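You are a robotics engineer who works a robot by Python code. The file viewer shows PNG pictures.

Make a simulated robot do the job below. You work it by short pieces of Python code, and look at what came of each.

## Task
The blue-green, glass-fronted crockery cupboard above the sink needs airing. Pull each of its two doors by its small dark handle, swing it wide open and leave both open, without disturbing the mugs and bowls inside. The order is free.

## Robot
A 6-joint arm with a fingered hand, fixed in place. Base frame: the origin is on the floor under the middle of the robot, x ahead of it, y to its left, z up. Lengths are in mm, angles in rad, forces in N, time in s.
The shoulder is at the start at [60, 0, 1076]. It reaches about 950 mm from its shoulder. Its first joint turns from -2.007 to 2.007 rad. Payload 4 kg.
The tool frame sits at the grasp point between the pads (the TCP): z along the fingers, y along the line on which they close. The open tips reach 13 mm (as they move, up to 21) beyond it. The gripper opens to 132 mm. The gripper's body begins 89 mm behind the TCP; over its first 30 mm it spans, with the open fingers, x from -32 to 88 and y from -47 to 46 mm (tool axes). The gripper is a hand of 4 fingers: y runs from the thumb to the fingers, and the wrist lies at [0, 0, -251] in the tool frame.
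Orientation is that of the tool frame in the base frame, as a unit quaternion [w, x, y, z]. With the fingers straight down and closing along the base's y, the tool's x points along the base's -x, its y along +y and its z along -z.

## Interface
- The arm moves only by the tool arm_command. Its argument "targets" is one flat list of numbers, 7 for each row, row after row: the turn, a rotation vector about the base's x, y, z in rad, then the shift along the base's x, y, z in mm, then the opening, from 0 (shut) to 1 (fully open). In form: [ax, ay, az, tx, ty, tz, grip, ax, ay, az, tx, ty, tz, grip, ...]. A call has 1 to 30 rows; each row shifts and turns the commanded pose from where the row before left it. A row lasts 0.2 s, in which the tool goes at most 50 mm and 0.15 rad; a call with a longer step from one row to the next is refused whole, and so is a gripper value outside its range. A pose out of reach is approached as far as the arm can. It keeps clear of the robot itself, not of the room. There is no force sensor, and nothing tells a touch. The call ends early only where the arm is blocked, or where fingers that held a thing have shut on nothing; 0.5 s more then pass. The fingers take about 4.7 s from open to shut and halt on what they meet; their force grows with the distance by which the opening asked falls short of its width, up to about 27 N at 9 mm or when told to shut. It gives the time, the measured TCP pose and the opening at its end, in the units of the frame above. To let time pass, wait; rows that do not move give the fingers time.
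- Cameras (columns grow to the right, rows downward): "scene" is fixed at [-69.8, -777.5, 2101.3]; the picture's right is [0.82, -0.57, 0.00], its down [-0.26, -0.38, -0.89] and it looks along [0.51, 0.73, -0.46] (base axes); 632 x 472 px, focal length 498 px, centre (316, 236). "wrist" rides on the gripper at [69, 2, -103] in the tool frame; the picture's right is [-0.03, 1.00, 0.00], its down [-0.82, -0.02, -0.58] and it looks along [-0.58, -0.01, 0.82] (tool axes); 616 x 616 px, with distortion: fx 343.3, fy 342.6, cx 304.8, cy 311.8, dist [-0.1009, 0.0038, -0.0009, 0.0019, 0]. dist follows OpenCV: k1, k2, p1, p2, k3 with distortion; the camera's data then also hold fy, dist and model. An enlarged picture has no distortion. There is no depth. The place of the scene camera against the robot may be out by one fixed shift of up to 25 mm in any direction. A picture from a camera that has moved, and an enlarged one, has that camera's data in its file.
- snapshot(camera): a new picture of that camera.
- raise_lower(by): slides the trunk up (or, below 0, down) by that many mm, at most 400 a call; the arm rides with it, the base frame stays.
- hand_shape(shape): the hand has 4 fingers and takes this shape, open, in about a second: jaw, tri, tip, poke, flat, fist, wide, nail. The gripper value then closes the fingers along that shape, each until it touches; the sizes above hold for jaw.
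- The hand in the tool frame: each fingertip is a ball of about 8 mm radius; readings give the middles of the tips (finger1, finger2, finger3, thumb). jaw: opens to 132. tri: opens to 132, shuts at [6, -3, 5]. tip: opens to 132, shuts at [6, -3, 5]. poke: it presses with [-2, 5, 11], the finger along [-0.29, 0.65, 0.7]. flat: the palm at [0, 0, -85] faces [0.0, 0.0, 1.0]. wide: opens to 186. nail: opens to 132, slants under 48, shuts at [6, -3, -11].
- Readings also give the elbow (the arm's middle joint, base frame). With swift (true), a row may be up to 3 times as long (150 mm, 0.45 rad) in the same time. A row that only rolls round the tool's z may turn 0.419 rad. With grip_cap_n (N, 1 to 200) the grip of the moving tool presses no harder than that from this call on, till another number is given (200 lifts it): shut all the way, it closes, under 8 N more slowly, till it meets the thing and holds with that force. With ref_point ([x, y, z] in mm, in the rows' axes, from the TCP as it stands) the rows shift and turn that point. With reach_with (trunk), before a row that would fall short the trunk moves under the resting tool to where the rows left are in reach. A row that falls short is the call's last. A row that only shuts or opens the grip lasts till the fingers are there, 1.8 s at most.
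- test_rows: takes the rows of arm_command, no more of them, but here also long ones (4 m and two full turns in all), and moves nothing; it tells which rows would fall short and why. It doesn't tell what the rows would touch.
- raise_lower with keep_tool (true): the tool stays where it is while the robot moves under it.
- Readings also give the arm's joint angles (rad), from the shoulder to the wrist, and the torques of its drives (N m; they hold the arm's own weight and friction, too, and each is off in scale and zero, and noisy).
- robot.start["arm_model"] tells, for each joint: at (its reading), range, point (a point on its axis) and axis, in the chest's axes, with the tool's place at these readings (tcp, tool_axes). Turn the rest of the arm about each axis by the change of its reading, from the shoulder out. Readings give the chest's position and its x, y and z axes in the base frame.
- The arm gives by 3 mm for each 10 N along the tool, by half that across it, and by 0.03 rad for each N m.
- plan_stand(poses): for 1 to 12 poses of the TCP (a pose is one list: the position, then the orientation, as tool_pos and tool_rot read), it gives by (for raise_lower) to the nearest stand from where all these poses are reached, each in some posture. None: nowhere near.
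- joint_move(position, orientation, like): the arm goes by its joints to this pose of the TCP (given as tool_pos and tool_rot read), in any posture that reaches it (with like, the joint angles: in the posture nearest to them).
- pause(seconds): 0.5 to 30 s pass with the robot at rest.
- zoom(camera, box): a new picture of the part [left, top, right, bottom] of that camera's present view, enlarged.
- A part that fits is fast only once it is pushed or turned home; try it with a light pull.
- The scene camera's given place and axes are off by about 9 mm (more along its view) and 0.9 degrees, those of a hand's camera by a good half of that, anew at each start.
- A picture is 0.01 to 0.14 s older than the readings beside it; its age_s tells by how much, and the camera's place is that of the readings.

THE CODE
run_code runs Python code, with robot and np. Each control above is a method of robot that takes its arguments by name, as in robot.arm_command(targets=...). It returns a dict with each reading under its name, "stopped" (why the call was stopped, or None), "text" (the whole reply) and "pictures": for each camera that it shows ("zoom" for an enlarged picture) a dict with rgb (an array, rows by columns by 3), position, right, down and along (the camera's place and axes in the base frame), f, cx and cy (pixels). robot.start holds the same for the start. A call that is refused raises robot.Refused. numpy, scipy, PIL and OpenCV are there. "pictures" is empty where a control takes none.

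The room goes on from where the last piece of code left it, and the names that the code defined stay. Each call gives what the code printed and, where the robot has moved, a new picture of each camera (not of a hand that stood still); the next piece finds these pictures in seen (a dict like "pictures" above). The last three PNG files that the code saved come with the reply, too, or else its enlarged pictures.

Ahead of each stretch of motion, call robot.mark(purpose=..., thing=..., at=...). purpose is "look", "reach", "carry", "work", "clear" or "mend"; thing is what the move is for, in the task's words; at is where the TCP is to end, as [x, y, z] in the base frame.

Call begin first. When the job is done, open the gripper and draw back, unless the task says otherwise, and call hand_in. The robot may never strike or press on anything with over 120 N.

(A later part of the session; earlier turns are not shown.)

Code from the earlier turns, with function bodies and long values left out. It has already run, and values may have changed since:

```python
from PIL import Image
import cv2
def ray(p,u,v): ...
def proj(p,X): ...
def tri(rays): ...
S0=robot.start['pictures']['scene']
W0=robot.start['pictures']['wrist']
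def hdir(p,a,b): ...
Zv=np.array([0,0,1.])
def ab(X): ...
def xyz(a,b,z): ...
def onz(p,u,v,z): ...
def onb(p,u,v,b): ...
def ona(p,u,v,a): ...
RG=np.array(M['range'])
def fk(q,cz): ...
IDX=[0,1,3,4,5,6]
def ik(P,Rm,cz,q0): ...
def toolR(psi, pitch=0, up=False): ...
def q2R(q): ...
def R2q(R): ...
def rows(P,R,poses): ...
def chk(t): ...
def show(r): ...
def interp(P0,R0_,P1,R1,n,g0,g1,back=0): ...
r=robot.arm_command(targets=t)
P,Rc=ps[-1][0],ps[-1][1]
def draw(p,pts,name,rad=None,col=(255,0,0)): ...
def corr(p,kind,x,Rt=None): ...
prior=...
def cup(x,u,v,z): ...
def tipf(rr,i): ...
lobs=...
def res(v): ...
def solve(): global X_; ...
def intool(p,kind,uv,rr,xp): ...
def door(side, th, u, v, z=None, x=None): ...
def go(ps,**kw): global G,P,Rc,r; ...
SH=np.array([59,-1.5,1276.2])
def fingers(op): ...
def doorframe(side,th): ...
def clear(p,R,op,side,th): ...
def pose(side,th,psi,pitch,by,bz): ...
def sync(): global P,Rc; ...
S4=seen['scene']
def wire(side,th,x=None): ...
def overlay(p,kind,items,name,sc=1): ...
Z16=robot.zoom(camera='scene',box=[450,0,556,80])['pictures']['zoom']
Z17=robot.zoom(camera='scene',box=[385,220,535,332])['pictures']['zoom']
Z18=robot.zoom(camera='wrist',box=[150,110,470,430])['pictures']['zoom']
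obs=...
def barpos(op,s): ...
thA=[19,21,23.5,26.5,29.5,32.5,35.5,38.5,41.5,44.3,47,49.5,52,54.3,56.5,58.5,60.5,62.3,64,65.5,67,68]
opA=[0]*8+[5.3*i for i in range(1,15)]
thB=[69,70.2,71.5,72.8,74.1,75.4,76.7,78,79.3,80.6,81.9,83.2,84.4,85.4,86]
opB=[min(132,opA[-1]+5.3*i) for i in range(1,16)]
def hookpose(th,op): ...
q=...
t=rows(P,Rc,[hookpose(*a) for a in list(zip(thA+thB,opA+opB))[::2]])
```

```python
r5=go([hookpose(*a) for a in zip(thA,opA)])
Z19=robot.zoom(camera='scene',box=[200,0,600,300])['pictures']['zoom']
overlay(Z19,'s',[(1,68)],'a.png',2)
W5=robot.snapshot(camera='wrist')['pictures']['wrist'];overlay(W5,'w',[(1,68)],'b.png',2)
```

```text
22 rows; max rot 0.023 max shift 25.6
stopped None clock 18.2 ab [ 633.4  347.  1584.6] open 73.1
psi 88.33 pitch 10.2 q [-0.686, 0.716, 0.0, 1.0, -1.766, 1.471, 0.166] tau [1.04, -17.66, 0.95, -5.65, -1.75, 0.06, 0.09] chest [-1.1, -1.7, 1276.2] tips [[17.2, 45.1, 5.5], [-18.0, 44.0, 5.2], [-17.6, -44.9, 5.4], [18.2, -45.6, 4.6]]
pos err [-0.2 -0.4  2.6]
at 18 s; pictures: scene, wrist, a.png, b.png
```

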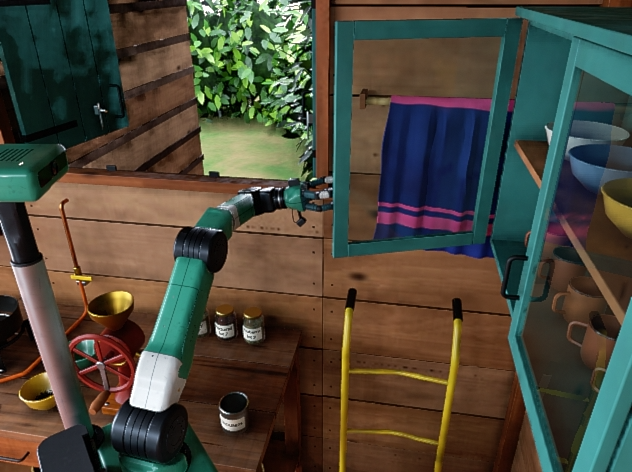

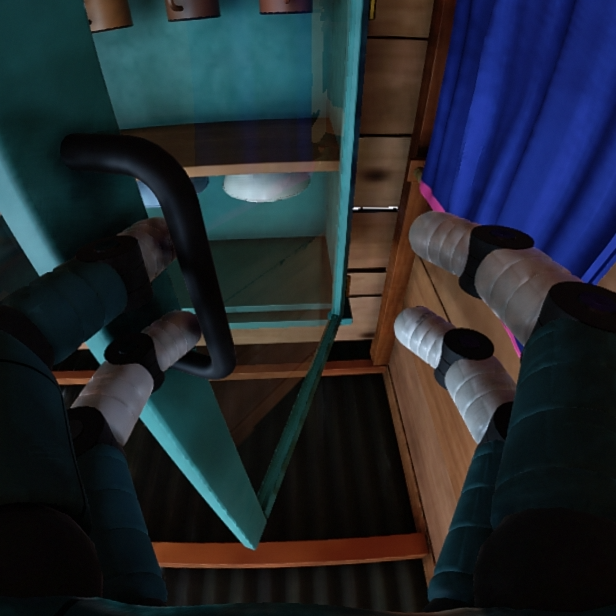

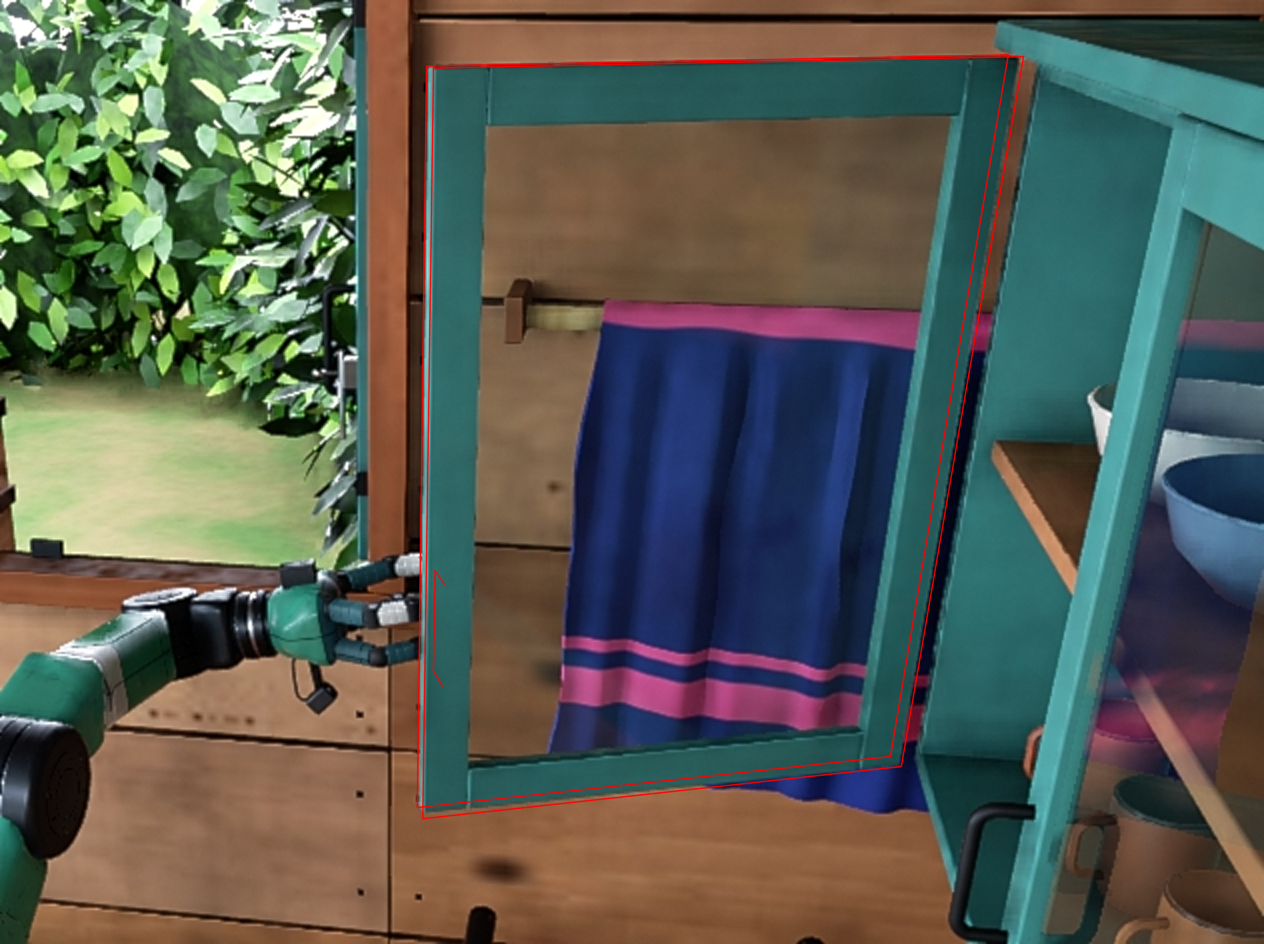

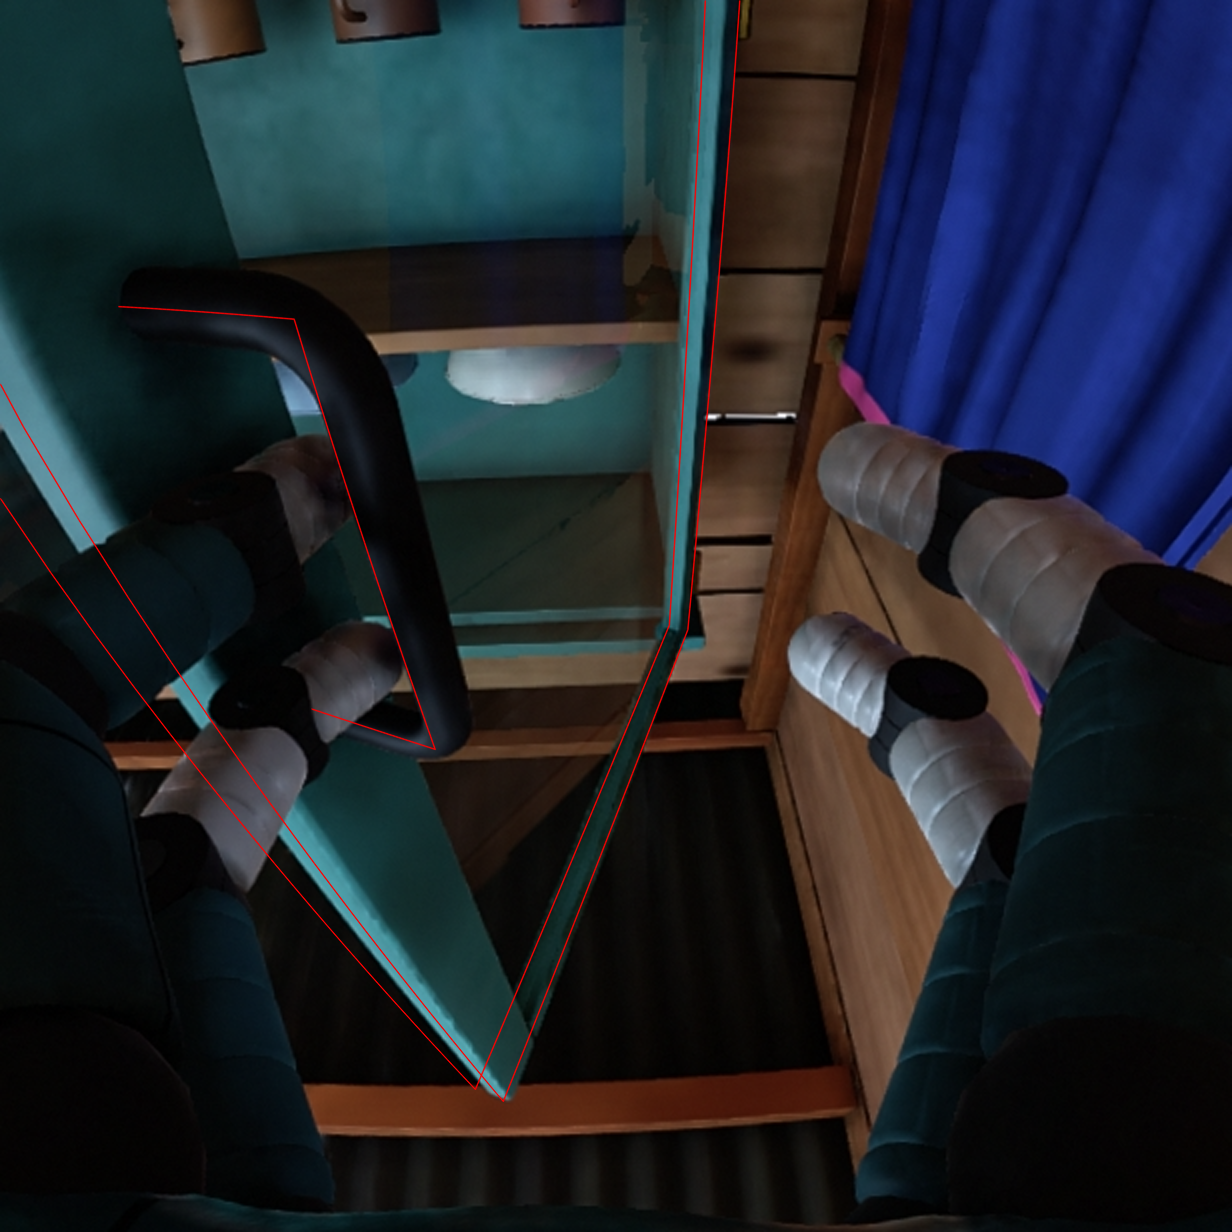

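```python
prior['t5']=(68,10);prior['so']=(35,20);names=list(prior)
obs+=[(W5,'w',(65,151.5),lambda x:door(1,x['t5'],x['dh'],0,x['z0'],x),2),(W5,'w',(255,550),lambda x:door(1,x['t5'],2,0,x['zt'],x),1.5),
(Z19,'s',(214,33.5),lambda x:door(1,x['t5'],2,0,x['zt'],x),1),(Z19,'s',(212.5,407),lambda x:door(1,x['t5'],2,-x['th'],x['zb'],x),1)]
barl=lambda x:(door(1,x['t5'],x['dh'],x['so'],1555,x),door(1,x['t5'],x['dh'],x['so'],1610,x))
lobs+=[(W5,'w',(190,240),barl,1.5),(W5,'w',(215,330),barl,1.5)]
solve()
Rm=q2R(r['tool_rot']);Pm=np.array(r['tool_pos'])
print('bar in tool',Rm.T@(door(1,X_['t5'],22.2,X_['so'])-Pm),barpos(74,3.5))
print('towel',[ab(tri([ray(corr(S0,'s',X_),613,103),ray(corr(W5,'w',X_),421,183)])[0])])
```

```text
{'sx': (0.97, 3.09), 'sy': (12.97, 2.11), 'sz': (-12.33, 3.82), 'srx': (0.33, 0.1), 'sry': (0.16, 0.13), 'srz': (0.35, 0.08), 'wx': (4.14, 0.47), 'wy': (1.88, 1.09), 'wz': (9.68, 1.58), 'wrx': (0.27, 0.08), 'wry': (0.63, 0.12), 'wrz': (-0.1, 0.09), 'ty': (-0.41, 0.41), 'tz': (0.61, 1.69), 'tx': (0.56, 0.35), 'ac': (281.08, 0.55), 'bf': (757.6, 1.85), 'yaw': (0.15, 0.16), 'w': (449.0, 2.3), 'zt': (2016.23, 1.71), 'zb': (1421.41, 1.14), 'dh': (22.16, 0.18), 'z0': (1536.0, 0.57), 'z1': (1627.33, 0.6), 'so': (33.37, 0.41), 'hb': (5.0, 5.0), 't4': (19.01, 0.11), 'th': (16.5, 0.94), 't5': (68.74, 0.31)}
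[ 1.   0.6  0.7 -0.   0.2  0.9  0.   0.3  0.4 -0.2 -0.1 -0.5  0.4 -0.7  0.9 -0.6  0.6  0.5  1.2 -0.8  0.5  1.2 -1.3 -1.  -0.5 -0.5  1.  -1.   0.3
 -0.2  0.2  0.3 -0.  -0.4 -0.1 -0.5 -0.2 -0.3 -0.4  0.5 -0.3  0.4 -0.2  0.5  0.4 -0.4 -0.1  0.   0.1 -1.  -0.3 -0.2 -1.2  0.  -1.1 -0.9 -0.5 -0.3
  0.4  0.4 -0.4  0.7 -0.4  0.7  0.1  0.1  0.4  0.6 -0.6  0.3 -0.6  0.7 -0.4 -0.2 -0.6  0.7  2.3 -0.  -0.1  0.5 -0.4 -0.8 -1.3  0.1  0.8  0.6  0.5
  1.6 -0.8  1.   0.6  0.4  0.5  0.5  0.5  1.   0.6 -0.6  0.  -1.4 -0.3]
bar in tool [  2.667 -28.664  -1.647] [-33.612  -2.537]
towel [array([ 922.509, 1053.82 , 1824.109])]
at 18 s; pictures: none, as the robot has not moved
```

```python
def clear(p,R,op,side,th):
    F=fingers(op);o,E=doorframe(side,th);L=(F[...,:3]@R.T+p-o)@E
    d=np.hypot(np.maximum(0,np.maximum(2-L[...,0],L[...,0]-450)),np.maximum(0,np.maximum(L[...,1],-19-L[...,1])))-F[...,3]
    bar=np.hypot(L[...,0]-22.1,L[...,1]-X_['so'])-F[...,3]-4.7
    return float(d.min().round(1)),bar.min(1).round(1)
def pose(side,th,psi,pitch,by,bz):
    R=toolR(psi,pitch);return door(side,th,22.1,X_['so'])-R@np.array([0,by,bz]),R
for bz in (5,9,11):
  for th in (86,88,89,90,91):
    for psi in np.arange(120,0,-.5):
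        p,R=pose(1,th,psi,15,-61,bz);p=p-2*Zv
        if np.linalg.norm(p-251*R[:,2]-SH)<687:break
    print(bz,th,psi,clear(p,R,132,1,th))
```

```text
5 86 65.0 (5.4, array([109.7, 114.9,   0.9,  -1.7]))
5 88 61.5 (3.0, array([109.7, 114.9,   0.9,  -1.7]))
5 89 60.0 (1.8, array([109.7, 114.9,   0.9,  -1.7]))
5 90 58.0 (0.3, array([109.7, 114.9,   0.9,  -1.7]))
5 91 56.5 (-1.0, array([109.7, 114.9,   0.9,  -1.7]))
9 86 65.5 (4.9, array([112. , 117.3,   2.6,  -0.6]))
9 88 62.5 (2.4, array([112. , 117.3,   2.6,  -0.6]))
9 89 60.5 (1.0, array([112. , 117.3,   2.6,  -0.6]))
9 90 59.0 (-0.2, array([112. , 117.3,   2.6,  -0.6]))
9 91 57.0 (-1.7, array([112. , 117.3,   2.6,  -0.6]))
11 86 66.0 (4.9, array([113.2, 118.4,   3.8,  -0.1]))
11 88 62.5 (2.1, array([113.2, 118.4,   3.8,  -0.1]))
11 89 61.0 (0.8, array([113.2, 118.4,   3.8,  -0.1]))
11 90 59.0 (-0.7, array([113.2, 118.4,   3.8,  -0.1]))
11 91 57.5 (-1.9, array([113.2, 118.4,   3.8,  -0.1]))
at 18 s; pictures: none, as the robot has not moved
```

```python
def margin(q): return min((q[IDX]-RG[IDX,0]).min(),(RG[IDX,1]-q[IDX]).min())
for cz in (1076,1020,980,940):
  for pitch in (30,38):
    out=[]
    for th in (45,70,85,90,95):
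        best=None
        for psi in range(10,70,3):
            p,R=pose(-1,th,psi,pitch,0,5)
            q,e=ik(p,R,cz,[1.7,.4,0,.9,-1.5,-1.7,1])
            if e<.5 and (best is None or margin(q)>best[1]):best=(psi,round(float(margin(q)),2),q.round(2).tolist())
        out.append((th,best))
    print(cz,pitch)
    for o in out:print('   ',o)
print('table corner',ab(onz(corr(W0,'w',X_),304,42,880)),onz(corr(W0,'w',X_),304,42,880))
```

```text
1076 30
    (45, (22, 0.3, [1.2, -0.02, 0.0, 1.75, -1.06, -1.68, -0.13]))
    (70, (46, 0.12, [1.84, -0.14, 0.0, 1.88, -1.07, -1.87, -0.02]))
    (85, None)
    (90, None)
    (95, None)
1076 38
    (45, (22, 0.3, [1.14, -0.01, 0.0, 1.84, -0.92, -1.71, -0.23]))
    (70, (49, 0.14, [1.78, -0.18, 0.0, 2.01, -0.94, -1.84, -0.13]))
    (85, None)
    (90, None)
    (95, None)
1020 30
    (45, (16, 0.34, [1.2, 0.05, 0.0, 1.49, -1.04, -1.67, 0.09]))
    (70, (40, 0.14, [1.82, -0.08, 0.0, 1.64, -1.02, -1.85, 0.18]))
    (85, None)
    (90, None)
    (95, (16, 0.03, [1.92, 0.74, 0.0, 0.36, -0.65, -1.93, 0.9]))
1020 38
    (45, (16, 0.33, [1.14, 0.04, 0.0, 1.6, -0.91, -1.67, -0.01]))
    (70, (43, 0.19, [1.76, -0.13, 0.0, 1.78, -0.91, -1.8, 0.07]))
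    (85, (37, 0.01, [1.94, 0.15, 0.0, 1.46, -0.86, -1.99, 0.29]))
    (90, None)
    (95, None)
980 30
    (45, (16, 0.39, [1.2, 0.08, 0.0, 1.32, -1.03, -1.6, 0.21]))
    (70, (34, 0.17, [1.79, -0.0, 0.0, 1.42, -0.97, -1.84, 0.35]))
    (85, (25, 0.03, [1.92, 0.35, 0.0, 0.94, -0.81, -1.98, 0.64]))
    (90, (16, 0.06, [1.9, 0.65, 0.0, 0.38, -0.65, -1.87, 0.92]))
    (95, None)
980 38
    (45, (13, 0.38, [1.14, 0.08, 0.0, 1.42, -0.9, -1.63, 0.13]))
    (70, (37, 0.21, [1.74, -0.07, 0.0, 1.59, -0.87, -1.78, 0.24]))
    (85, (28, 0.05, [1.9, 0.25, 0.0, 1.2, -0.76, -1.96, 0.51]))
    (90, (22, 0.04, [1.9, 0.41, 0.0, 0.94, -0.69, -1.96, 0.67]))
    (95, (13, 0.07, [1.88, 0.73, 0.0, 0.34, -0.55, -1.81, 0.95]))
940 30
    (45, (13, 0.46, [1.19, 0.16, 0.0, 1.08, -1.02, -1.55, 0.38]))
    (70, (28, 0.19, [1.76, 0.1, 0.0, 1.16, -0.91, -1.8, 0.53]))
    (85, (19, 0.07, [1.88, 0.56, 0.0, 0.4, -0.69, -1.78, 0.92]))
    (90, None)
    (95, None)
940 38
    (45, (10, 0.44, [1.13, 0.14, 0.0, 1.21, -0.89, -1.57, 0.28]))
    (70, (31, 0.23, [1.72, 0.01, 0.0, 1.36, -0.83, -1.75, 0.4]))
    (85, (10, 0.14, [1.8, 0.47, 0.0, 0.69, -0.58, -1.87, 0.88]))
    (90, (13, 0.1, [1.86, 0.67, 0.0, 0.29, -0.56, -1.7, 0.99]))
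    (95, (28, 0.0, [1.95, 0.63, 0.0, 0.39, -0.66, -1.67, 0.84]))
table corner [296.039 164.951 880.   ] [325.969  92.693 880.   ]
at 18 s; pictures: none, as the robot has not moved
```

```python
thB=[69.3,70.5,71.9,73.4,75,76.6,78.2,79.8,81.4,83,84.5,86,87.4,88.5]
opB=[min(132,opA[-1]+5.4*i) for i in range(1,len(thB)+1)]
def hookpose(th,op):
    psi=np.interp(th,[68,74,80,86,88.5],[88.3,82.5,75,65,60.5]);pit=np.interp(th,[68,80],[10.4,15])
    by,bz=barpos(op,np.interp(th,[68,78,88],[3,2,-1]))
    p,R=pose(1,th,psi,pit,by,bz)
    return p-Zv*np.interp(th,[68,75],[1,3]),R,op/132
ps=[hookpose(*a) for a in zip(thB,opB)]
for th,(p,R,g) in zip(thB,ps):print(th,round(g*132),ab(p).round(),clear(p,R,g*132,1,th),np.linalg.norm(p-251*R[:,2]-SH).round())
tx=robot.test_rows(targets=rows(P,Rc,ps))['text'];print(tx)
if 'every row is in reach' in tx:
    r6=go(ps)
    Z20=robot.zoom(camera='scene',box=[200,0,600,300])['pictures']['zoom']
    overlay(Z20,'s',[(1,89)],'a.png',2)
    W6=robot.snapshot(camera='wrist')['pictures']['wrist'];overlay(W6,'w',[(1,89)],'b.png',2)
```

```text
69.3 80 [ 645.  345. 1581.] (9.3, array([71.4, 70.9, -0.7,  0.6])) 647.0
70.5 85 [ 656.  341. 1580.] (9.5, array([76.4, 75.9, -0.5,  0.5])) 651.0
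71.9 90 [ 668.  336. 1580.] (9.6, array([81.4, 81. , -0.4,  0.4])) 656.0
73.4 96 [ 681.  332. 1579.] (9.7, array([86.5, 86.2, -0.2,  0.2])) 661.0
75 101 [ 695.  327. 1578.] (9.6, array([91.4, 91.4,  0. ,  0. ])) 665.0
76.6 107 [ 709.  322. 1578.] (9.6, array([96.1, 96.5,  0.3, -0.2])) 669.0
78.2 112 [ 722.  317. 1578.] (9.6, array([100.2, 101.6,   0.6,  -0.4])) 673.0
79.8 117 [ 736.  313. 1578.] (9.3, array([102.9, 106.5,   0.9,  -0.6])) 677.0
81.4 123 [ 749.  307. 1577.] (8.5, array([105.9, 111. ,   1.2,  -0.8])) 680.0
83 128 [ 763.  302. 1577.] (7.7, array([108.9, 114.1,   1.6,  -1. ])) 682.0
84.5 132 [ 774.  298. 1577.] (6.7, array([111.1, 116.3,   1.8,  -1.1])) 683.0
86 132 [ 784.  295. 1577.] (4.8, array([111.4, 116.6,   1.9,  -1.1])) 683.0
87.4 132 [ 793.  293. 1577.] (3.0, array([111.7, 116.9,   2.1,  -1. ])) 683.0
88.5 132 [ 800.  291. 1577.] (1.6, array([111.8, 117.1,   2.1,  -1. ])) 683.0
every row is in reach
fingertips at the last pose, as now bent (base frame): [[792.0, 400.0, 1562.0], [783.0, 402.0, 1597.0], [760.0, 316.0, 1598.0], [768.0, 313.0, 1563.0]]
14 rows; max rot 0.047 max shift 14.7
stopped None clock 21.5 ab [ 799.7  290.4 1578.5] open 131.4
psi 60.5 pitch 14.58 q [-0.728, 0.944, 0.0, 0.618, -1.869, 1.014, 0.154] tau [0.99, -19.49, 0.37, -6.45, -1.43, 0.06, 0.0] chest [-0.9, -1.5, 1276.2] tips [[18.0, 74.0, 4.9], [-16.8, 73.9, 5.1], [-18.7, -74.4, 4.9], [18.5, -74.1, 4.9]]
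pos err [ 0.  -0.7  2. ]
at 22 s; pictures: scene, wrist, a.png, b.png
```

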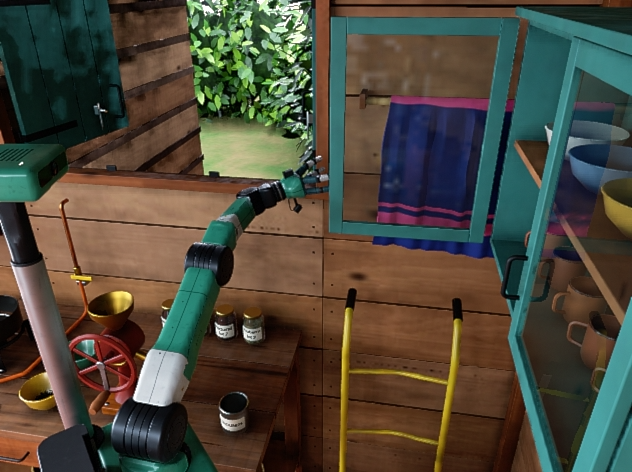

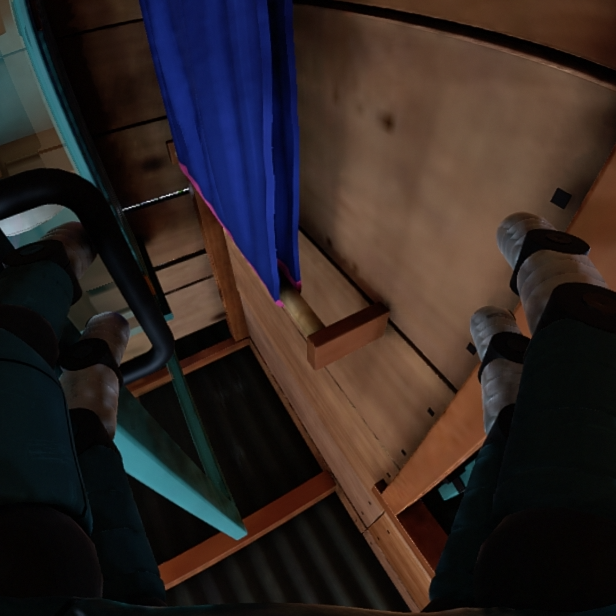

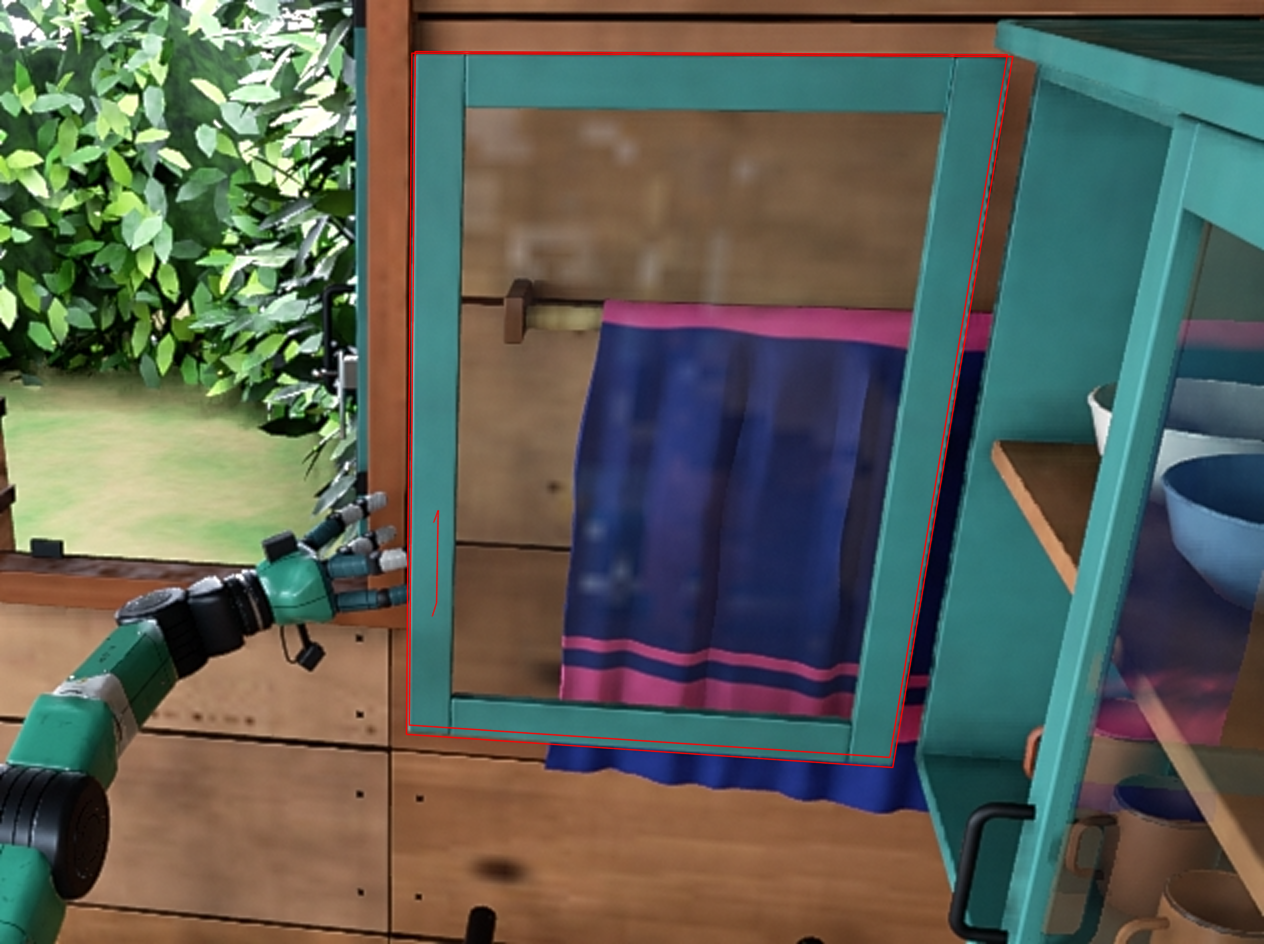

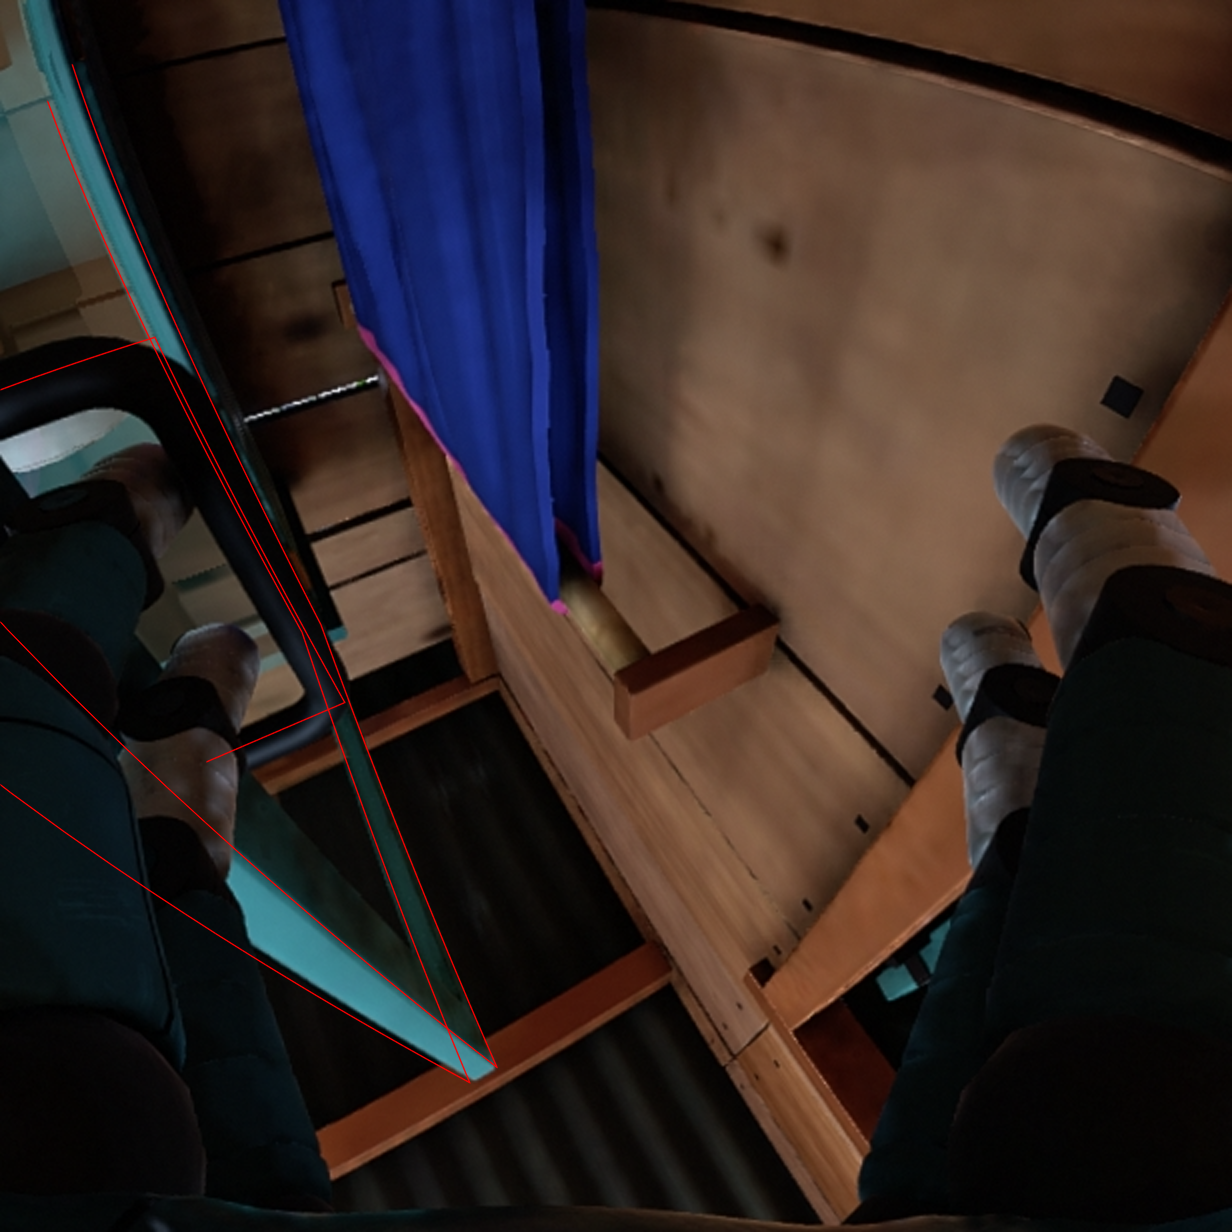

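```python
from scipy.interpolate import PchipInterpolator as Pc
def body(p,R):
    pts=[[x_,y_,z_] for x_ in(-45,45) for y_ in(-47,47) for z_ in(-89,-140)]+[[90,y_,z_] for y_ in(-22,22) for z_ in(-89,-125)]
    return np.array(pts)@R.T+p
def ddist(pts,side,th):
    o,E=doorframe(side,th);L=(np.atleast_2d(pts)-o)@E;zc=o[2]
    return float(np.sqrt(np.maximum(0,np.maximum(2-L[:,0],L[:,0]-450))**2+np.maximum(0,np.maximum(L[:,1],-19-L[:,1]))**2+np.maximum(0,1421-zc-L[:,2])**2).min().round(1))
a0=ab(P)
kn=[0,1,2,3,4,5,7,9,11]
da=Pc(kn,[0,0,-1,-4,-10,-22,-75,-150,-215]);db=Pc(kn,[0,-6,-15,-28,-46,-66,-88,-72,-35])
wd=[(xyz(a0[0]+da(i),a0[1]+db(i),a0[2]),toolR(60.5,15+max(0,i-5)*1.0),min(1,(132-5.5*(i-2))/132)) for i in range(1,12)]
q=r['joint angles']
for p,R,g in wd:
    q,e=ik(p,R,1276.2,q);print(ab(p).round(),round(g*132),clear(p,R,g*132,1,88.8),ddist(body(p,R),1,89),q.round(2),round(e,1))
qa=q
pg,Rg=pose(-1,0,68,37,0,5);hd=xyz(np.cos(np.radians(68)),np.sin(np.radians(68)),0)
pre=pg-75*hd
qb,e=ik(pre,Rg,1276.2,[.5,.4,0,2,0,-1.3,0]);print(ab(pre),qb,e)
for s_ in np.linspace(0,1,9):
    p,R,pts=fk(qa+(qb-qa)*s_,1276.2);print(ab(p).round(),clear(p,R,83,1,89)[0],clear(p,R,83,-1,0)[0])
q=qb
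for cz in (1200,1100,1000,976):
    q,e=ik(pre,Rg,cz,q);print(cz,q,e)
def npose(th):
    return pose(-1,th,float(Pc([0,20,45,70,85,93],[68,55,40,32,24,17])(th)),np.interp(th,[0,55,85],[37,37,43]),0,5)+(0,)
for th in (0,10,20,30,40,50,60,70,80,85,88,90,92,93):
    p,R,g=npose(th);q,e=ik(p,R,976,q);pts=fk(q,976)[2]
    arm=np.vstack([np.linspace(pts[1],pts[3],10),np.linspace(pts[3],pts[5],10)])
    print(th,ab(p).round(),q.round(2),round(e,1),round(margin(q),2),clear(p,R,0,-1,th),ddist(body(p,R),-1,th),ddist(arm,-1,th),ab(pts[5]).round())
```

```text
[ 800.  285. 1577.] 132 (1.5, array([116.5, 121.7,   5.6,  -0.1])) 65.3 [-0.74  0.95  0.    0.62 -1.88  1.03  0.16] 0.0
[ 799.  276. 1577.] 132 (4.3, array([124.3, 127.7,  11.2,   2.7])) 74.3 [-0.75  0.94  0.    0.64 -1.88  1.04  0.16] 0.0
[ 796.  263. 1577.] 126 (10.0, array([130.2, 132.3,  22.6,  13.3])) 87.3 [-0.77  0.92  0.    0.68 -1.89  1.07  0.18] 0.0
[ 790.  245. 1577.] 121 (18.7, array([135.7, 138.8,  41.4,  32.1])) 105.4 [-0.8   0.89  0.    0.75 -1.9   1.11  0.21] 0.0
[ 778.  225. 1577.] 116 (35.4, array([141.3, 145.7,  64.8,  55.5])) 125.6 [-0.83  0.83  0.    0.86 -1.92  1.16  0.26] 0.0
[ 755.  210. 1577.] 110 (51.0, array([140.6, 146.7,  88.8,  78.9])) 140.6 [-0.86  0.75  0.    1.03 -1.96  1.22  0.35] 0.0
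[ 725.  203. 1577.] 104 (63.2, array([136.2, 144.3, 112.5, 102.1])) 148.5 [-0.87  0.66  0.    1.22 -2.    1.28  0.44] 0.0
[ 688.  208. 1577.] 99 (77.0, array([126.8, 136.9, 134.6, 124.3])) 152.0 [-0.87  0.56  0.    1.42 -2.05  1.33  0.54] 0.0
[ 650.  219. 1577.] 94 (99.0, array([123.6, 135.2, 159.7, 149.8])) 160.1 [-0.85  0.47  0.    1.6  -2.09  1.36  0.63] 0.0
[ 616.  234. 1577.] 88 (88.6, array([126.8, 139. , 182.5, 173.2])) 160.7 [-0.82  0.4   0.    1.75 -2.13  1.39  0.71] 0.0
[ 585.  256. 1577.] 82 (87.0, array([134.9, 146.7, 204.5, 196. ])) 163.5 [-0.76  0.33  0.    1.87 -2.19  1.39  0.79] 0.0
[ 229.474  650.923 1578.657] [ 0.526  0.436  0.     1.921 -0.101 -1.437 -1.482] 2.366672900525767e-11
[ 585.  256. 1577.] 87.9 530.6
[ 571.  347. 1463.] 72.6 448.4
[ 546.  392. 1363.] 98.2 397.2
[ 534.  407. 1303.] 113.0 373.0
[ 537.  425. 1295.] 114.7 350.9
[ 533.  471. 1337.] 125.9 304.8
[ 489.  545. 1414.] 174.4 222.9
[ 385.  618. 1502.] 268.9 116.2
[ 229.  651. 1579.] 416.2 65.9
1200 [ 0.526  0.334  0.     1.799 -0.107 -1.214 -1.458] 1.971788615203955e-13
1100 [ 0.526  0.262  0.     1.563 -0.127 -0.908 -1.417] 2.944381003684316e-13
1000 [ 0.526  0.272  0.     1.216 -0.184 -0.574 -1.34 ] 3.859970603748325e-13
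976 [ 0.526  0.291  0.     1.105 -0.215 -0.485 -1.304] 4.0155877854901216e-13
0 [ 258.  720. 1579.] [ 0.51  0.59  0.    0.6  -0.32 -0.27 -1.2 ] 0.0 0.56 (12.1, array([0.5, 0.6, 0.6, 0.5])) 44.4 223.1 [ 182.  534. 1427.]
10 [ 246.  647. 1579.] [ 0.54  0.31  0.    1.08 -0.42 -0.52 -1.05] 0.0 0.62 (12.3, array([0.5, 0.6, 0.6, 0.5])) 46.1 227.3 [ 149.  471. 1427.]
20 [ 221.  577. 1579.] [ 0.62  0.11  0.    1.36 -0.58 -0.67 -0.82] 0.0 0.43 (12.6, array([0.5, 0.6, 0.6, 0.5])) 47.8 231.1 [ 106.  412. 1427.]
30 [ 185.  512. 1579.] [ 0.76 -0.04  0.    1.53 -0.75 -0.85 -0.56] 0.0 0.28 (12.9, array([0.5, 0.6, 0.6, 0.5])) 49.4 234.0 [  52.  361. 1427.]
40 [ 137.  454. 1579.] [ 0.98 -0.13  0.    1.63 -0.88 -1.09 -0.29] 0.0 0.18 (13.4, array([0.5, 0.6, 0.6, 0.5])) 51.1 236.3 [ -11.  318. 1427.]
50 [  81.  405. 1579.] [ 1.25 -0.17  0.    1.66 -0.93 -1.36 -0.06] 0.0 0.14 (14.1, array([0.5, 0.6, 0.6, 0.5])) 53.5 238.0 [ -77.  281. 1427.]
60 [  17.  367. 1579.] [ 1.51 -0.14  0.    1.64 -0.9  -1.62  0.12] 0.0 0.18 (13.4, array([0.7, 0.8, 0.8, 0.7])) 50.1 230.0 [-145.  252. 1424.]
70 [ -53.  340. 1578.] [ 1.71 -0.03  0.    1.56 -0.83 -1.82  0.27] 0.0 0.19 (12.2, array([1.1, 1.2, 1.2, 1.1])) 42.9 201.9 [-216.  238. 1417.]
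80 [-126.  326. 1578.] [ 1.82  0.14  0.    1.38 -0.74 -1.94  0.44] 0.0 0.07 (11.3, array([1.5, 1.6, 1.6, 1.5])) 36.4 171.6 [-292.  241. 1410.]
85 [-163.  324. 1578.] [ 1.85  0.25  0.    1.24 -0.68 -1.96  0.53] 0.0 0.04 (11.0, array([1.7, 1.8, 1.8, 1.7])) 33.4 158.7 [-331.  249. 1407.]
88 [-186.  324. 1578.] [ 1.86  0.32  0.    1.13 -0.65 -1.97  0.6 ] 0.0 0.04 (10.9, array([1.7, 1.8, 1.8, 1.7])) 33.1 153.1 [-356.  256. 1407.]
90 [-201.  325. 1578.] [ 1.87  0.38  0.    1.04 -0.63 -1.96  0.66] 0.0 0.05 (10.9, array([1.7, 1.8, 1.8, 1.7])) 33.0 149.6 [-373.  262. 1407.]
92 [-216.  327. 1578.] [ 1.87  0.45  0.    0.93 -0.6  -1.95  0.72] 0.0 0.06 (10.9, array([1.7, 1.8, 1.8, 1.7])) 33.0 147.3 [-390.  270. 1407.]
93 [-223.  328. 1578.] [ 1.87  0.48  0.    0.87 -0.58 -1.94  0.75] 0.0 0.07 (10.9, array([1.7, 1.8, 1.8, 1.7])) 33.0 146.8 [-399.  274. 1407.]
at 22 s; pictures: none, as the robot has not moved
```

```python
def mkwd(pit_end):
    return [(xyz(a0[0]+da(i),a0[1]+db(i),a0[2]),toolR(60.5-max(0,i-5)*2.0,15+max(0,i-5)/6*(pit_end-15)),min(1,(132-5.5*(i-2))/132)) for i in range(1,12)]
for pe_ in (21,30,37):
  wd=mkwd(pe_);q=qa
  print([clear(p,R,g*132,1,88.8)[0] for p,R,g in wd])
  for cz in (1276,1200,1100,1000,976):q,e=ik(wd[-1][0],wd[-1][1],cz,q)
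  qa2=q
  for psi in (68,60):
    pg,Rg=pose(-1,0,psi,37,0,5);hd=xyz(np.cos(np.radians(psi)),np.sin(np.radians(psi)),0);pre=pg-90*hd
    qb,e2=ik(pre,Rg,976,[.5,.3,0,1.1,-.3,-.5,-1.2]);print(pe_,psi,qa2,e,qb,e2)
    print('   ',[(ab(fk(qa2+(qb-qa2)*s_,976)[0]).round().tolist(),clear(*fk(qa2+(qb-qa2)*s_,976)[:2],83,1,89)[0]) for s_ in np.linspace(0,1,7)])
```

```text
[1.5, 4.3, 10.0, 18.7, 35.4, 49.2, 59.3, 70.9, 91.5, 97.9, 96.8]
21 68 [-0.688  0.214  0.     1.009 -1.733  0.7   -0.111] 8.164999759289027e-13 [ 0.531  0.245  0.     1.173 -0.214 -0.507 -1.305] 5.389734311329845e-12
    [([585.0, 256.0, 1577.0], 97.8), ([588.0, 337.0, 1535.0], 63.8), ([568.0, 412.0, 1510.0], 86.2), ([526.0, 481.0, 1506.0], 129.5), ([456.0, 547.0, 1521.0], 197.1), ([356.0, 602.0, 1548.0], 293.9), ([224.0, 637.0, 1579.0], 421.7)]
21 60 [-0.688  0.214  0.     1.009 -1.733  0.7   -0.111] 8.164999759289027e-13 [ 0.624  0.276  0.     1.128 -0.542 -0.581 -0.88 ] 4.354879551357329e-13
    [([585.0, 256.0, 1577.0], 97.8), ([585.0, 343.0, 1542.0], 66.3), ([560.0, 426.0, 1521.0], 93.2), ([511.0, 501.0, 1515.0], 142.6), ([437.0, 567.0, 1526.0], 215.6), ([337.0, 617.0, 1549.0], 313.5), ([212.0, 643.0, 1579.0], 435.6)]
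[1.5, 4.3, 10.0, 18.7, 35.4, 48.9, 58.5, 69.8, 90.1, 96.1, 94.6]
30 68 [-0.659  0.206  0.     1.149 -2.119  0.733  0.274] 2.3925985535486083e-13 [ 0.531  0.245  0.     1.173 -0.214 -0.507 -1.305] 5.389734311329845e-12
    [([585.0, 256.0, 1577.0], 95.6), ([583.0, 354.0, 1520.0], 67.2), ([561.0, 432.0, 1483.0], 92.9), ([520.0, 498.0, 1474.0], 134.8), ([456.0, 556.0, 1494.0], 198.0), ([359.0, 606.0, 1534.0], 291.8), ([224.0, 637.0, 1579.0], 421.7)]
30 60 [-0.659  0.206  0.     1.149 -2.119  0.733  0.274] 2.3925985535486083e-13 [ 0.624  0.276  0.     1.128 -0.542 -0.581 -0.88 ] 4.354879551357329e-13
    [([585.0, 256.0, 1577.0], 95.6), ([581.0, 359.0, 1526.0], 68.6), ([554.0, 445.0, 1493.0], 98.5), ([507.0, 517.0, 1482.0], 147.2), ([437.0, 577.0, 1498.0], 216.6), ([339.0, 622.0, 1533.0], 311.8), ([212.0, 643.0, 1579.0], 435.6)]
[1.5, 4.3, 10.0, 18.7, 35.4, 48.6, 57.9, 68.9, 89.1, 94.9, 93.1]
37 68 [-0.632  0.221  0.     1.217 -2.361  0.811  0.508] 3.501372982617127e-13 [ 0.531  0.245  0.     1.173 -0.214 -0.507 -1.305] 5.389734311329845e-12
    [([585.0, 256.0, 1577.0], 94.1), ([577.0, 371.0, 1512.0], 71.8), ([551.0, 454.0, 1465.0], 101.6), ([512.0, 516.0, 1451.0], 142.4), ([452.0, 568.0, 1473.0], 201.9), ([359.0, 612.0, 1522.0], 291.7), ([224.0, 637.0, 1579.0], 421.7)]
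37 60 [-0.632  0.221  0.     1.217 -2.361  0.811  0.508] 3.501372982617127e-13 [ 0.624  0.276  0.     1.128 -0.542 -0.581 -0.88 ] 4.354879551357329e-13
    [([585.0, 256.0, 1577.0], 94.1), ([576.0, 375.0, 1519.0], 72.4), ([545.0, 466.0, 1476.0], 106.6), ([498.0, 535.0, 1460.0], 155.3), ([432.0, 589.0, 1477.0], 221.2), ([339.0, 628.0, 1521.0], 312.6), ([212.0, 643.0, 1579.0], 435.6)]
at 22 s; pictures: none, as the robot has not moved
```

```python
da=Pc(kn,[0,0,-1,-4,-10,-22,-80,-170,-250]);db=Pc(kn,[0,-6,-15,-28,-46,-66,-88,-72,-25])
wd=mkwd(15);q=qa
print([clear(p,R,g*132,1,88.8)[0] for p,R,g in wd])
for cz in (1276,1200,1100,1000,976):q,e=ik(wd[-1][0],wd[-1][1],cz,q)
print(q,e,[round(fk(q+(qb-q)*s_,976)[0][2]) for s_ in np.linspace(0,1,7)])
robot.mark(purpose='clear',thing='handle of the left cupboard door',at=[float(x) for x in wd[-1][0]])
r7=go(wd)
if r7['stopped'] is None:
    robot.mark(purpose='reach',thing='handle of the right cupboard door',at=[float(x) for x in pg])
    r=robot.raise_lower(by=-300,keep_tool=True);show(r);sync()
```

```text
[1.5, 4.3, 10.0, 18.7, 35.4, 49.5, 61.5, 80.1, 109.6, 108.9, 119.0]
[-0.666  0.133  0.     1.027 -1.492  0.699 -0.329] 2.842613743472575e-12 [1577, 1553, 1539, 1535, 1542, 1558, 1579]
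11 rows; max rot 0.035 max shift 48.0
stopped None clock 24.2 ab [ 549.8  264.8 1578.6] open 85.1
psi 48.17 pitch 14.64 q [-0.668, 0.115, 0.0, 2.079, -2.346, 1.115, 0.925] tau [0.59, -8.41, 0.66, -5.9, -0.81, 0.73, 0.07] chest [-0.8, -1.0, 1276.2] tips [[17.5, 49.8, 4.8], [-17.5, 48.7, 4.7], [-18.1, -50.1, 4.4], [17.5, -51.3, 5.0]]
pos err [ 0.1 -1.3  2.1]
stopped None clock 29.1 ab [ 549.4  264.6 1580.4] open 82.2
psi 48.57 pitch 14.64 q [-0.67, 0.136, 0.0, 1.011, -1.471, 0.707, -0.358] tau [1.03, -8.73, 0.23, -5.25, -1.07, -0.35, 0.07] chest [-0.3, 1.0, 978.3] tips [[18.0, 49.1, 4.6], [-17.5, 48.7, 4.7], [-18.3, -48.9, 5.1], [18.2, -48.9, 4.3]]
at 29 s; pictures: scene, wrist
```

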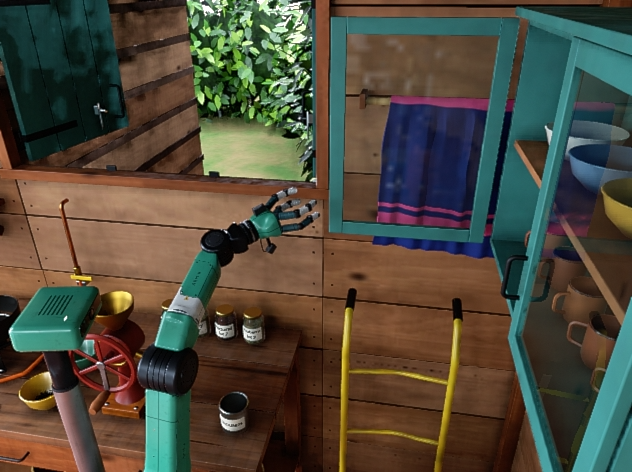

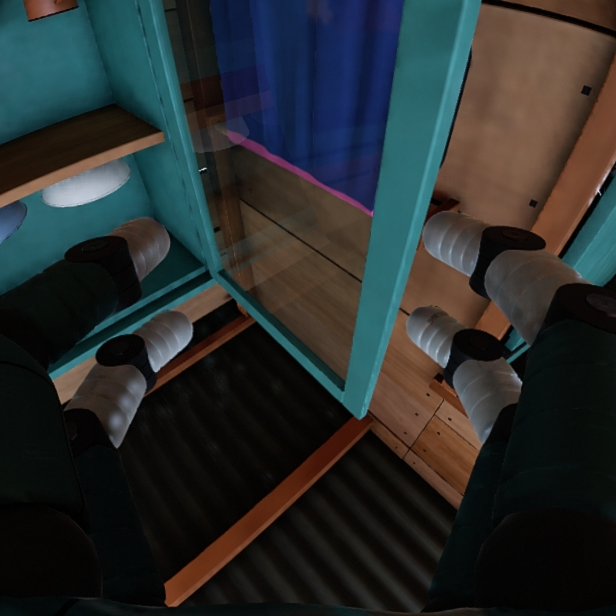

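```python
print(ab(pre),qb)
r=robot.joint_move(position=[float(v) for v in pre],orientation=[float(v) for v in R2q(Rg)],like=[float(v) for v in qb]);show(r);sync();r8=r
W8=robot.snapshot(camera='wrist')['pictures']['wrist'];overlay(W8,'w',[(1,89),(-1,0)],'b.png',2)
Z21=robot.zoom(camera='scene',box=[380,220,560,355])['pictures']['zoom']
draw(corr(Z21,'s',X_),np.array([tipf(r,i)(X_) for i in range(4)]),'a.png',8.5)
```

```text
[ 212.069  642.764 1578.657] [ 0.624  0.276  0.     1.128 -0.542 -0.581 -0.88 ]
Traceback (most recent call last):
  File "code29", line 3, in <module>
    r=robot.joint_move(position=[float(v) for v in pre],orientation=[float(v) for v in R2q(Rg)],like=[float(v) for v in qb]);show(r);sync();r8=r
Refused: it found no way there; nothing moved
at 29 s; pictures: scene, wrist
```

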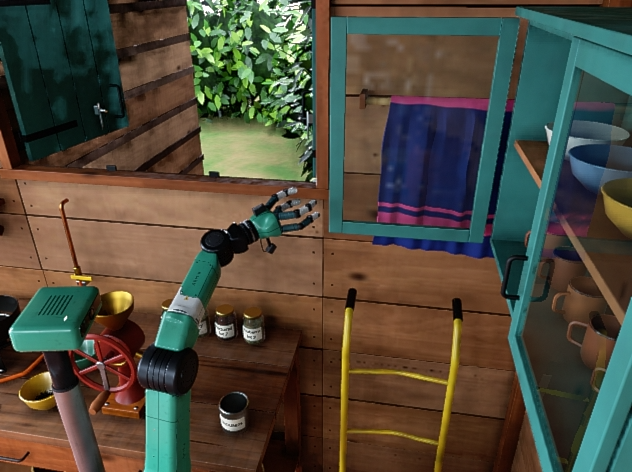

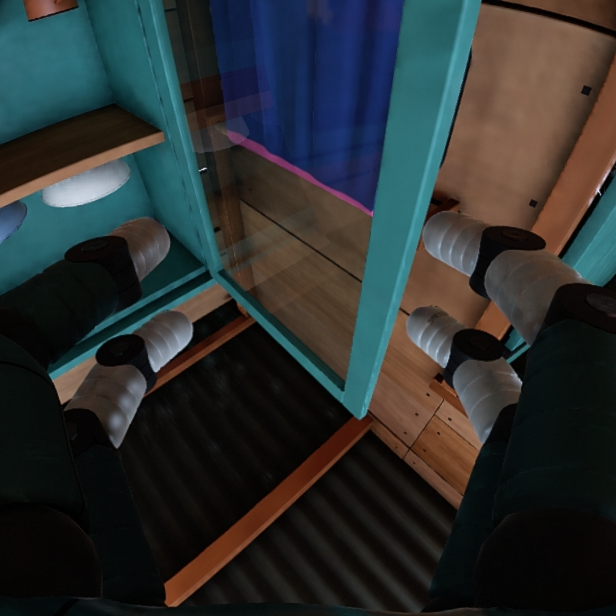

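```python
CZ=978.3
qa,e=ik(P,Rc,CZ,r['joint angles']);qb,e=ik(pre,Rg,CZ,qb);print(qa,qb)
def transfer(n):
    out=[]
    ss=np.cumsum(np.r_[.5,np.ones(n-2),.6]);ss/=ss[-1]
    for s_ in ss:
        q=qa+(qb-qa)*s_;w=max(0,(s_-.6)/.4)**1.3*.85+.15*s_
        d=(qb[4]-qa[4])*(w-s_);q[4]+=d;q[6]-=d
        p,R,_=fk(q,CZ);out.append((p,R,(82+(34-82)*s_)/132))
    return out
tr=transfer(16)
for p,R,g in tr:print(ab(p).round(),ab(R[:,2]),clear(p,R,g*132,1,89)[0],clear(p,R,g*132,-1,0)[0])
chk(rows(P,Rc,tr))
def npose(th):
    return pose(-1,th,float(Pc([0,20,45,70,85,93],[60,50,38,31,23,17])(th)),np.interp(th,[0,55,85],[37,37,43]),0,5)+(0,)
print(robot.test_rows(targets=rows(P,Rc,tr))['text'])
print(robot.test_rows(targets=rows(P,Rc,tr+[npose(t) for t in (0,10,20,30,40,50,60,70,75,80,85,88,90,92)]))['text'])
```

```text
[-0.671  0.137  0.     1.01  -1.47   0.709 -0.36 ] [ 0.624  0.274  0.     1.139 -0.536 -0.588 -0.888]
[ 551.  279. 1579.] [0.64  0.724 0.258] 113.3 492.6
[ 551.  310. 1576.] [0.641 0.72  0.266] 103.9 466.6
[ 548.  340. 1572.] [0.642 0.716 0.272] 105.4 439.3
[ 543.  371. 1567.] [0.644 0.713 0.276] 112.5 410.7
[ 534.  401. 1562.] [0.646 0.711 0.278] 122.6 381.1
[ 523.  432. 1556.] [0.648 0.708 0.279] 135.6 350.5
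[ 509.  461. 1550.] [0.651 0.707 0.278] 151.5 319.1
[ 492.  490. 1544.] [0.653 0.705 0.276] 170.4 286.6
[ 472.  517. 1537.] [0.655 0.704 0.274] 192.0 253.6
[ 449.  543. 1531.] [0.656 0.703 0.274] 216.5 220.7
[ 422.  566. 1529.] [0.65  0.702 0.291] 245.0 187.7
[ 389.  588. 1533.] [0.634 0.701 0.328] 278.2 154.7
[ 351.  607. 1541.] [0.601 0.7   0.386] 317.5 124.0
[ 304.  624. 1553.] [0.546 0.7   0.461] 363.2 99.1
[ 249.  637. 1569.] [0.464 0.697 0.547] 415.9 86.2
[ 212.  643. 1579.] [0.399 0.692 0.602] 451.8 81.1
16 rows; max rot 0.124 max shift 58.5
every row is in reach
fingertips at the last pose, as now bent (base frame): [[632.0, -261.0, 1566.0], [611.0, -255.0, 1595.0], [586.0, -350.0, 1595.0], [607.0, -355.0, 1566.0]]
every row is in reach
fingertips at the last pose, as now bent (base frame): [[71.0, -332.0, 1567.0], [49.0, -343.0, 1593.0], [94.0, -431.0, 1593.0], [116.0, -419.0, 1567.0]]
at 29 s; pictures: scene, wrist
```

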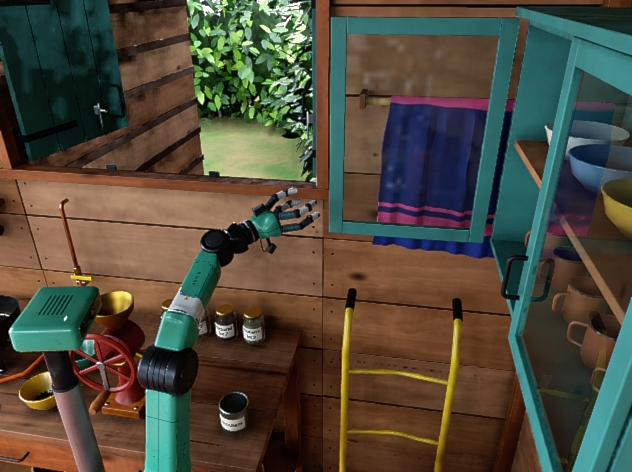

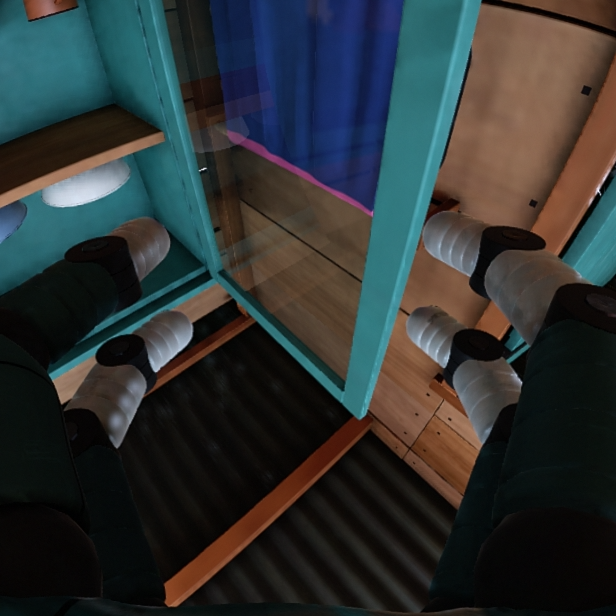

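```python
from scipy.optimize import brentq
def tq(s_):
    q=qa+(qb-qa)*s_;w=.7*max(0,(s_-.5)/.5)**1.6+.3*s_
    d=(qb[4]-qa[4])*(w-s_);q[4]+=d;q[6]-=d
    zt=P[2]+(pre[2]-P[2])*s_
    def f(dq):
        qq=q.copy();qq[3]+=dq;qq[1]-=.3*dq;return fk(qq,CZ)[0][2]-zt
    dq=brentq(f,-.4,.3);q[3]+=dq;q[1]-=.3*dq
    return q
sg=np.linspace(0,1,101);pp=np.array([fk(tq(s_),CZ)[0] for s_ in sg]);L=np.r_[0,np.cumsum(np.linalg.norm(np.diff(pp,axis=0),axis=1))]
w=np.cumsum(np.r_[.5,np.ones(14),.8,.5]);w/=w[-1]
tr=[fk(tq(np.interp(x_*L[-1],L,sg)),CZ)[:2]+((82+(34-82)*x_)/132,) for x_ in w]
print(min(clear(p,R,g*132,1,89)[0] for p,R,g in tr),min(clear(p,R,g*132,-1,0)[0] for p,R,g in tr))
tx=robot.test_rows(targets=rows(P,Rc,tr+[npose(t) for t in (0,10,20,30,40,50,60,70,80,85,88,90,92)]))['text'];print(tx)
if 'every row is in reach' in tx:
    r8=go(tr)
    W8=robot.snapshot(camera='wrist')['pictures']['wrist'];overlay(W8,'w',[(1,89),(-1,0)],'b.png',2)
    Z21=robot.zoom(camera='scene',box=[380,220,560,355])['pictures']['zoom']
    draw(corr(Z21,'s',X_),np.array([tipf(r,i)(X_) for i in range(4)]),'a.png',8.5)
```

```text
102.8 81.1
every row is in reach
fingertips at the last pose, as now bent (base frame): [[71.0, -332.0, 1567.0], [49.0, -343.0, 1594.0], [94.0, -431.0, 1594.0], [116.0, -419.0, 1567.0]]
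17 rows; max rot 0.06 max shift 35.6
stopped None clock 31.2 ab [ 477.4  502.8 1576.4] open 59.3
psi 46.99 pitch 20.81 q [0.026, 0.248, 0.0, 0.96, -1.475, 0.005, -0.138] tau [1.22, -9.99, 0.6, -6.35, -0.13, -0.05, 0.11] chest [-0.4, 1.0, 978.5] tips [[18.2, 36.9, 5.7], [-18.3, 36.9, 4.8], [-18.2, -38.1, 4.5], [17.5, -38.4, 4.2]]
pos err [ 265.4 -140.    -2.3]
at 31 s; pictures: scene, wrist, b.png, a.png
```

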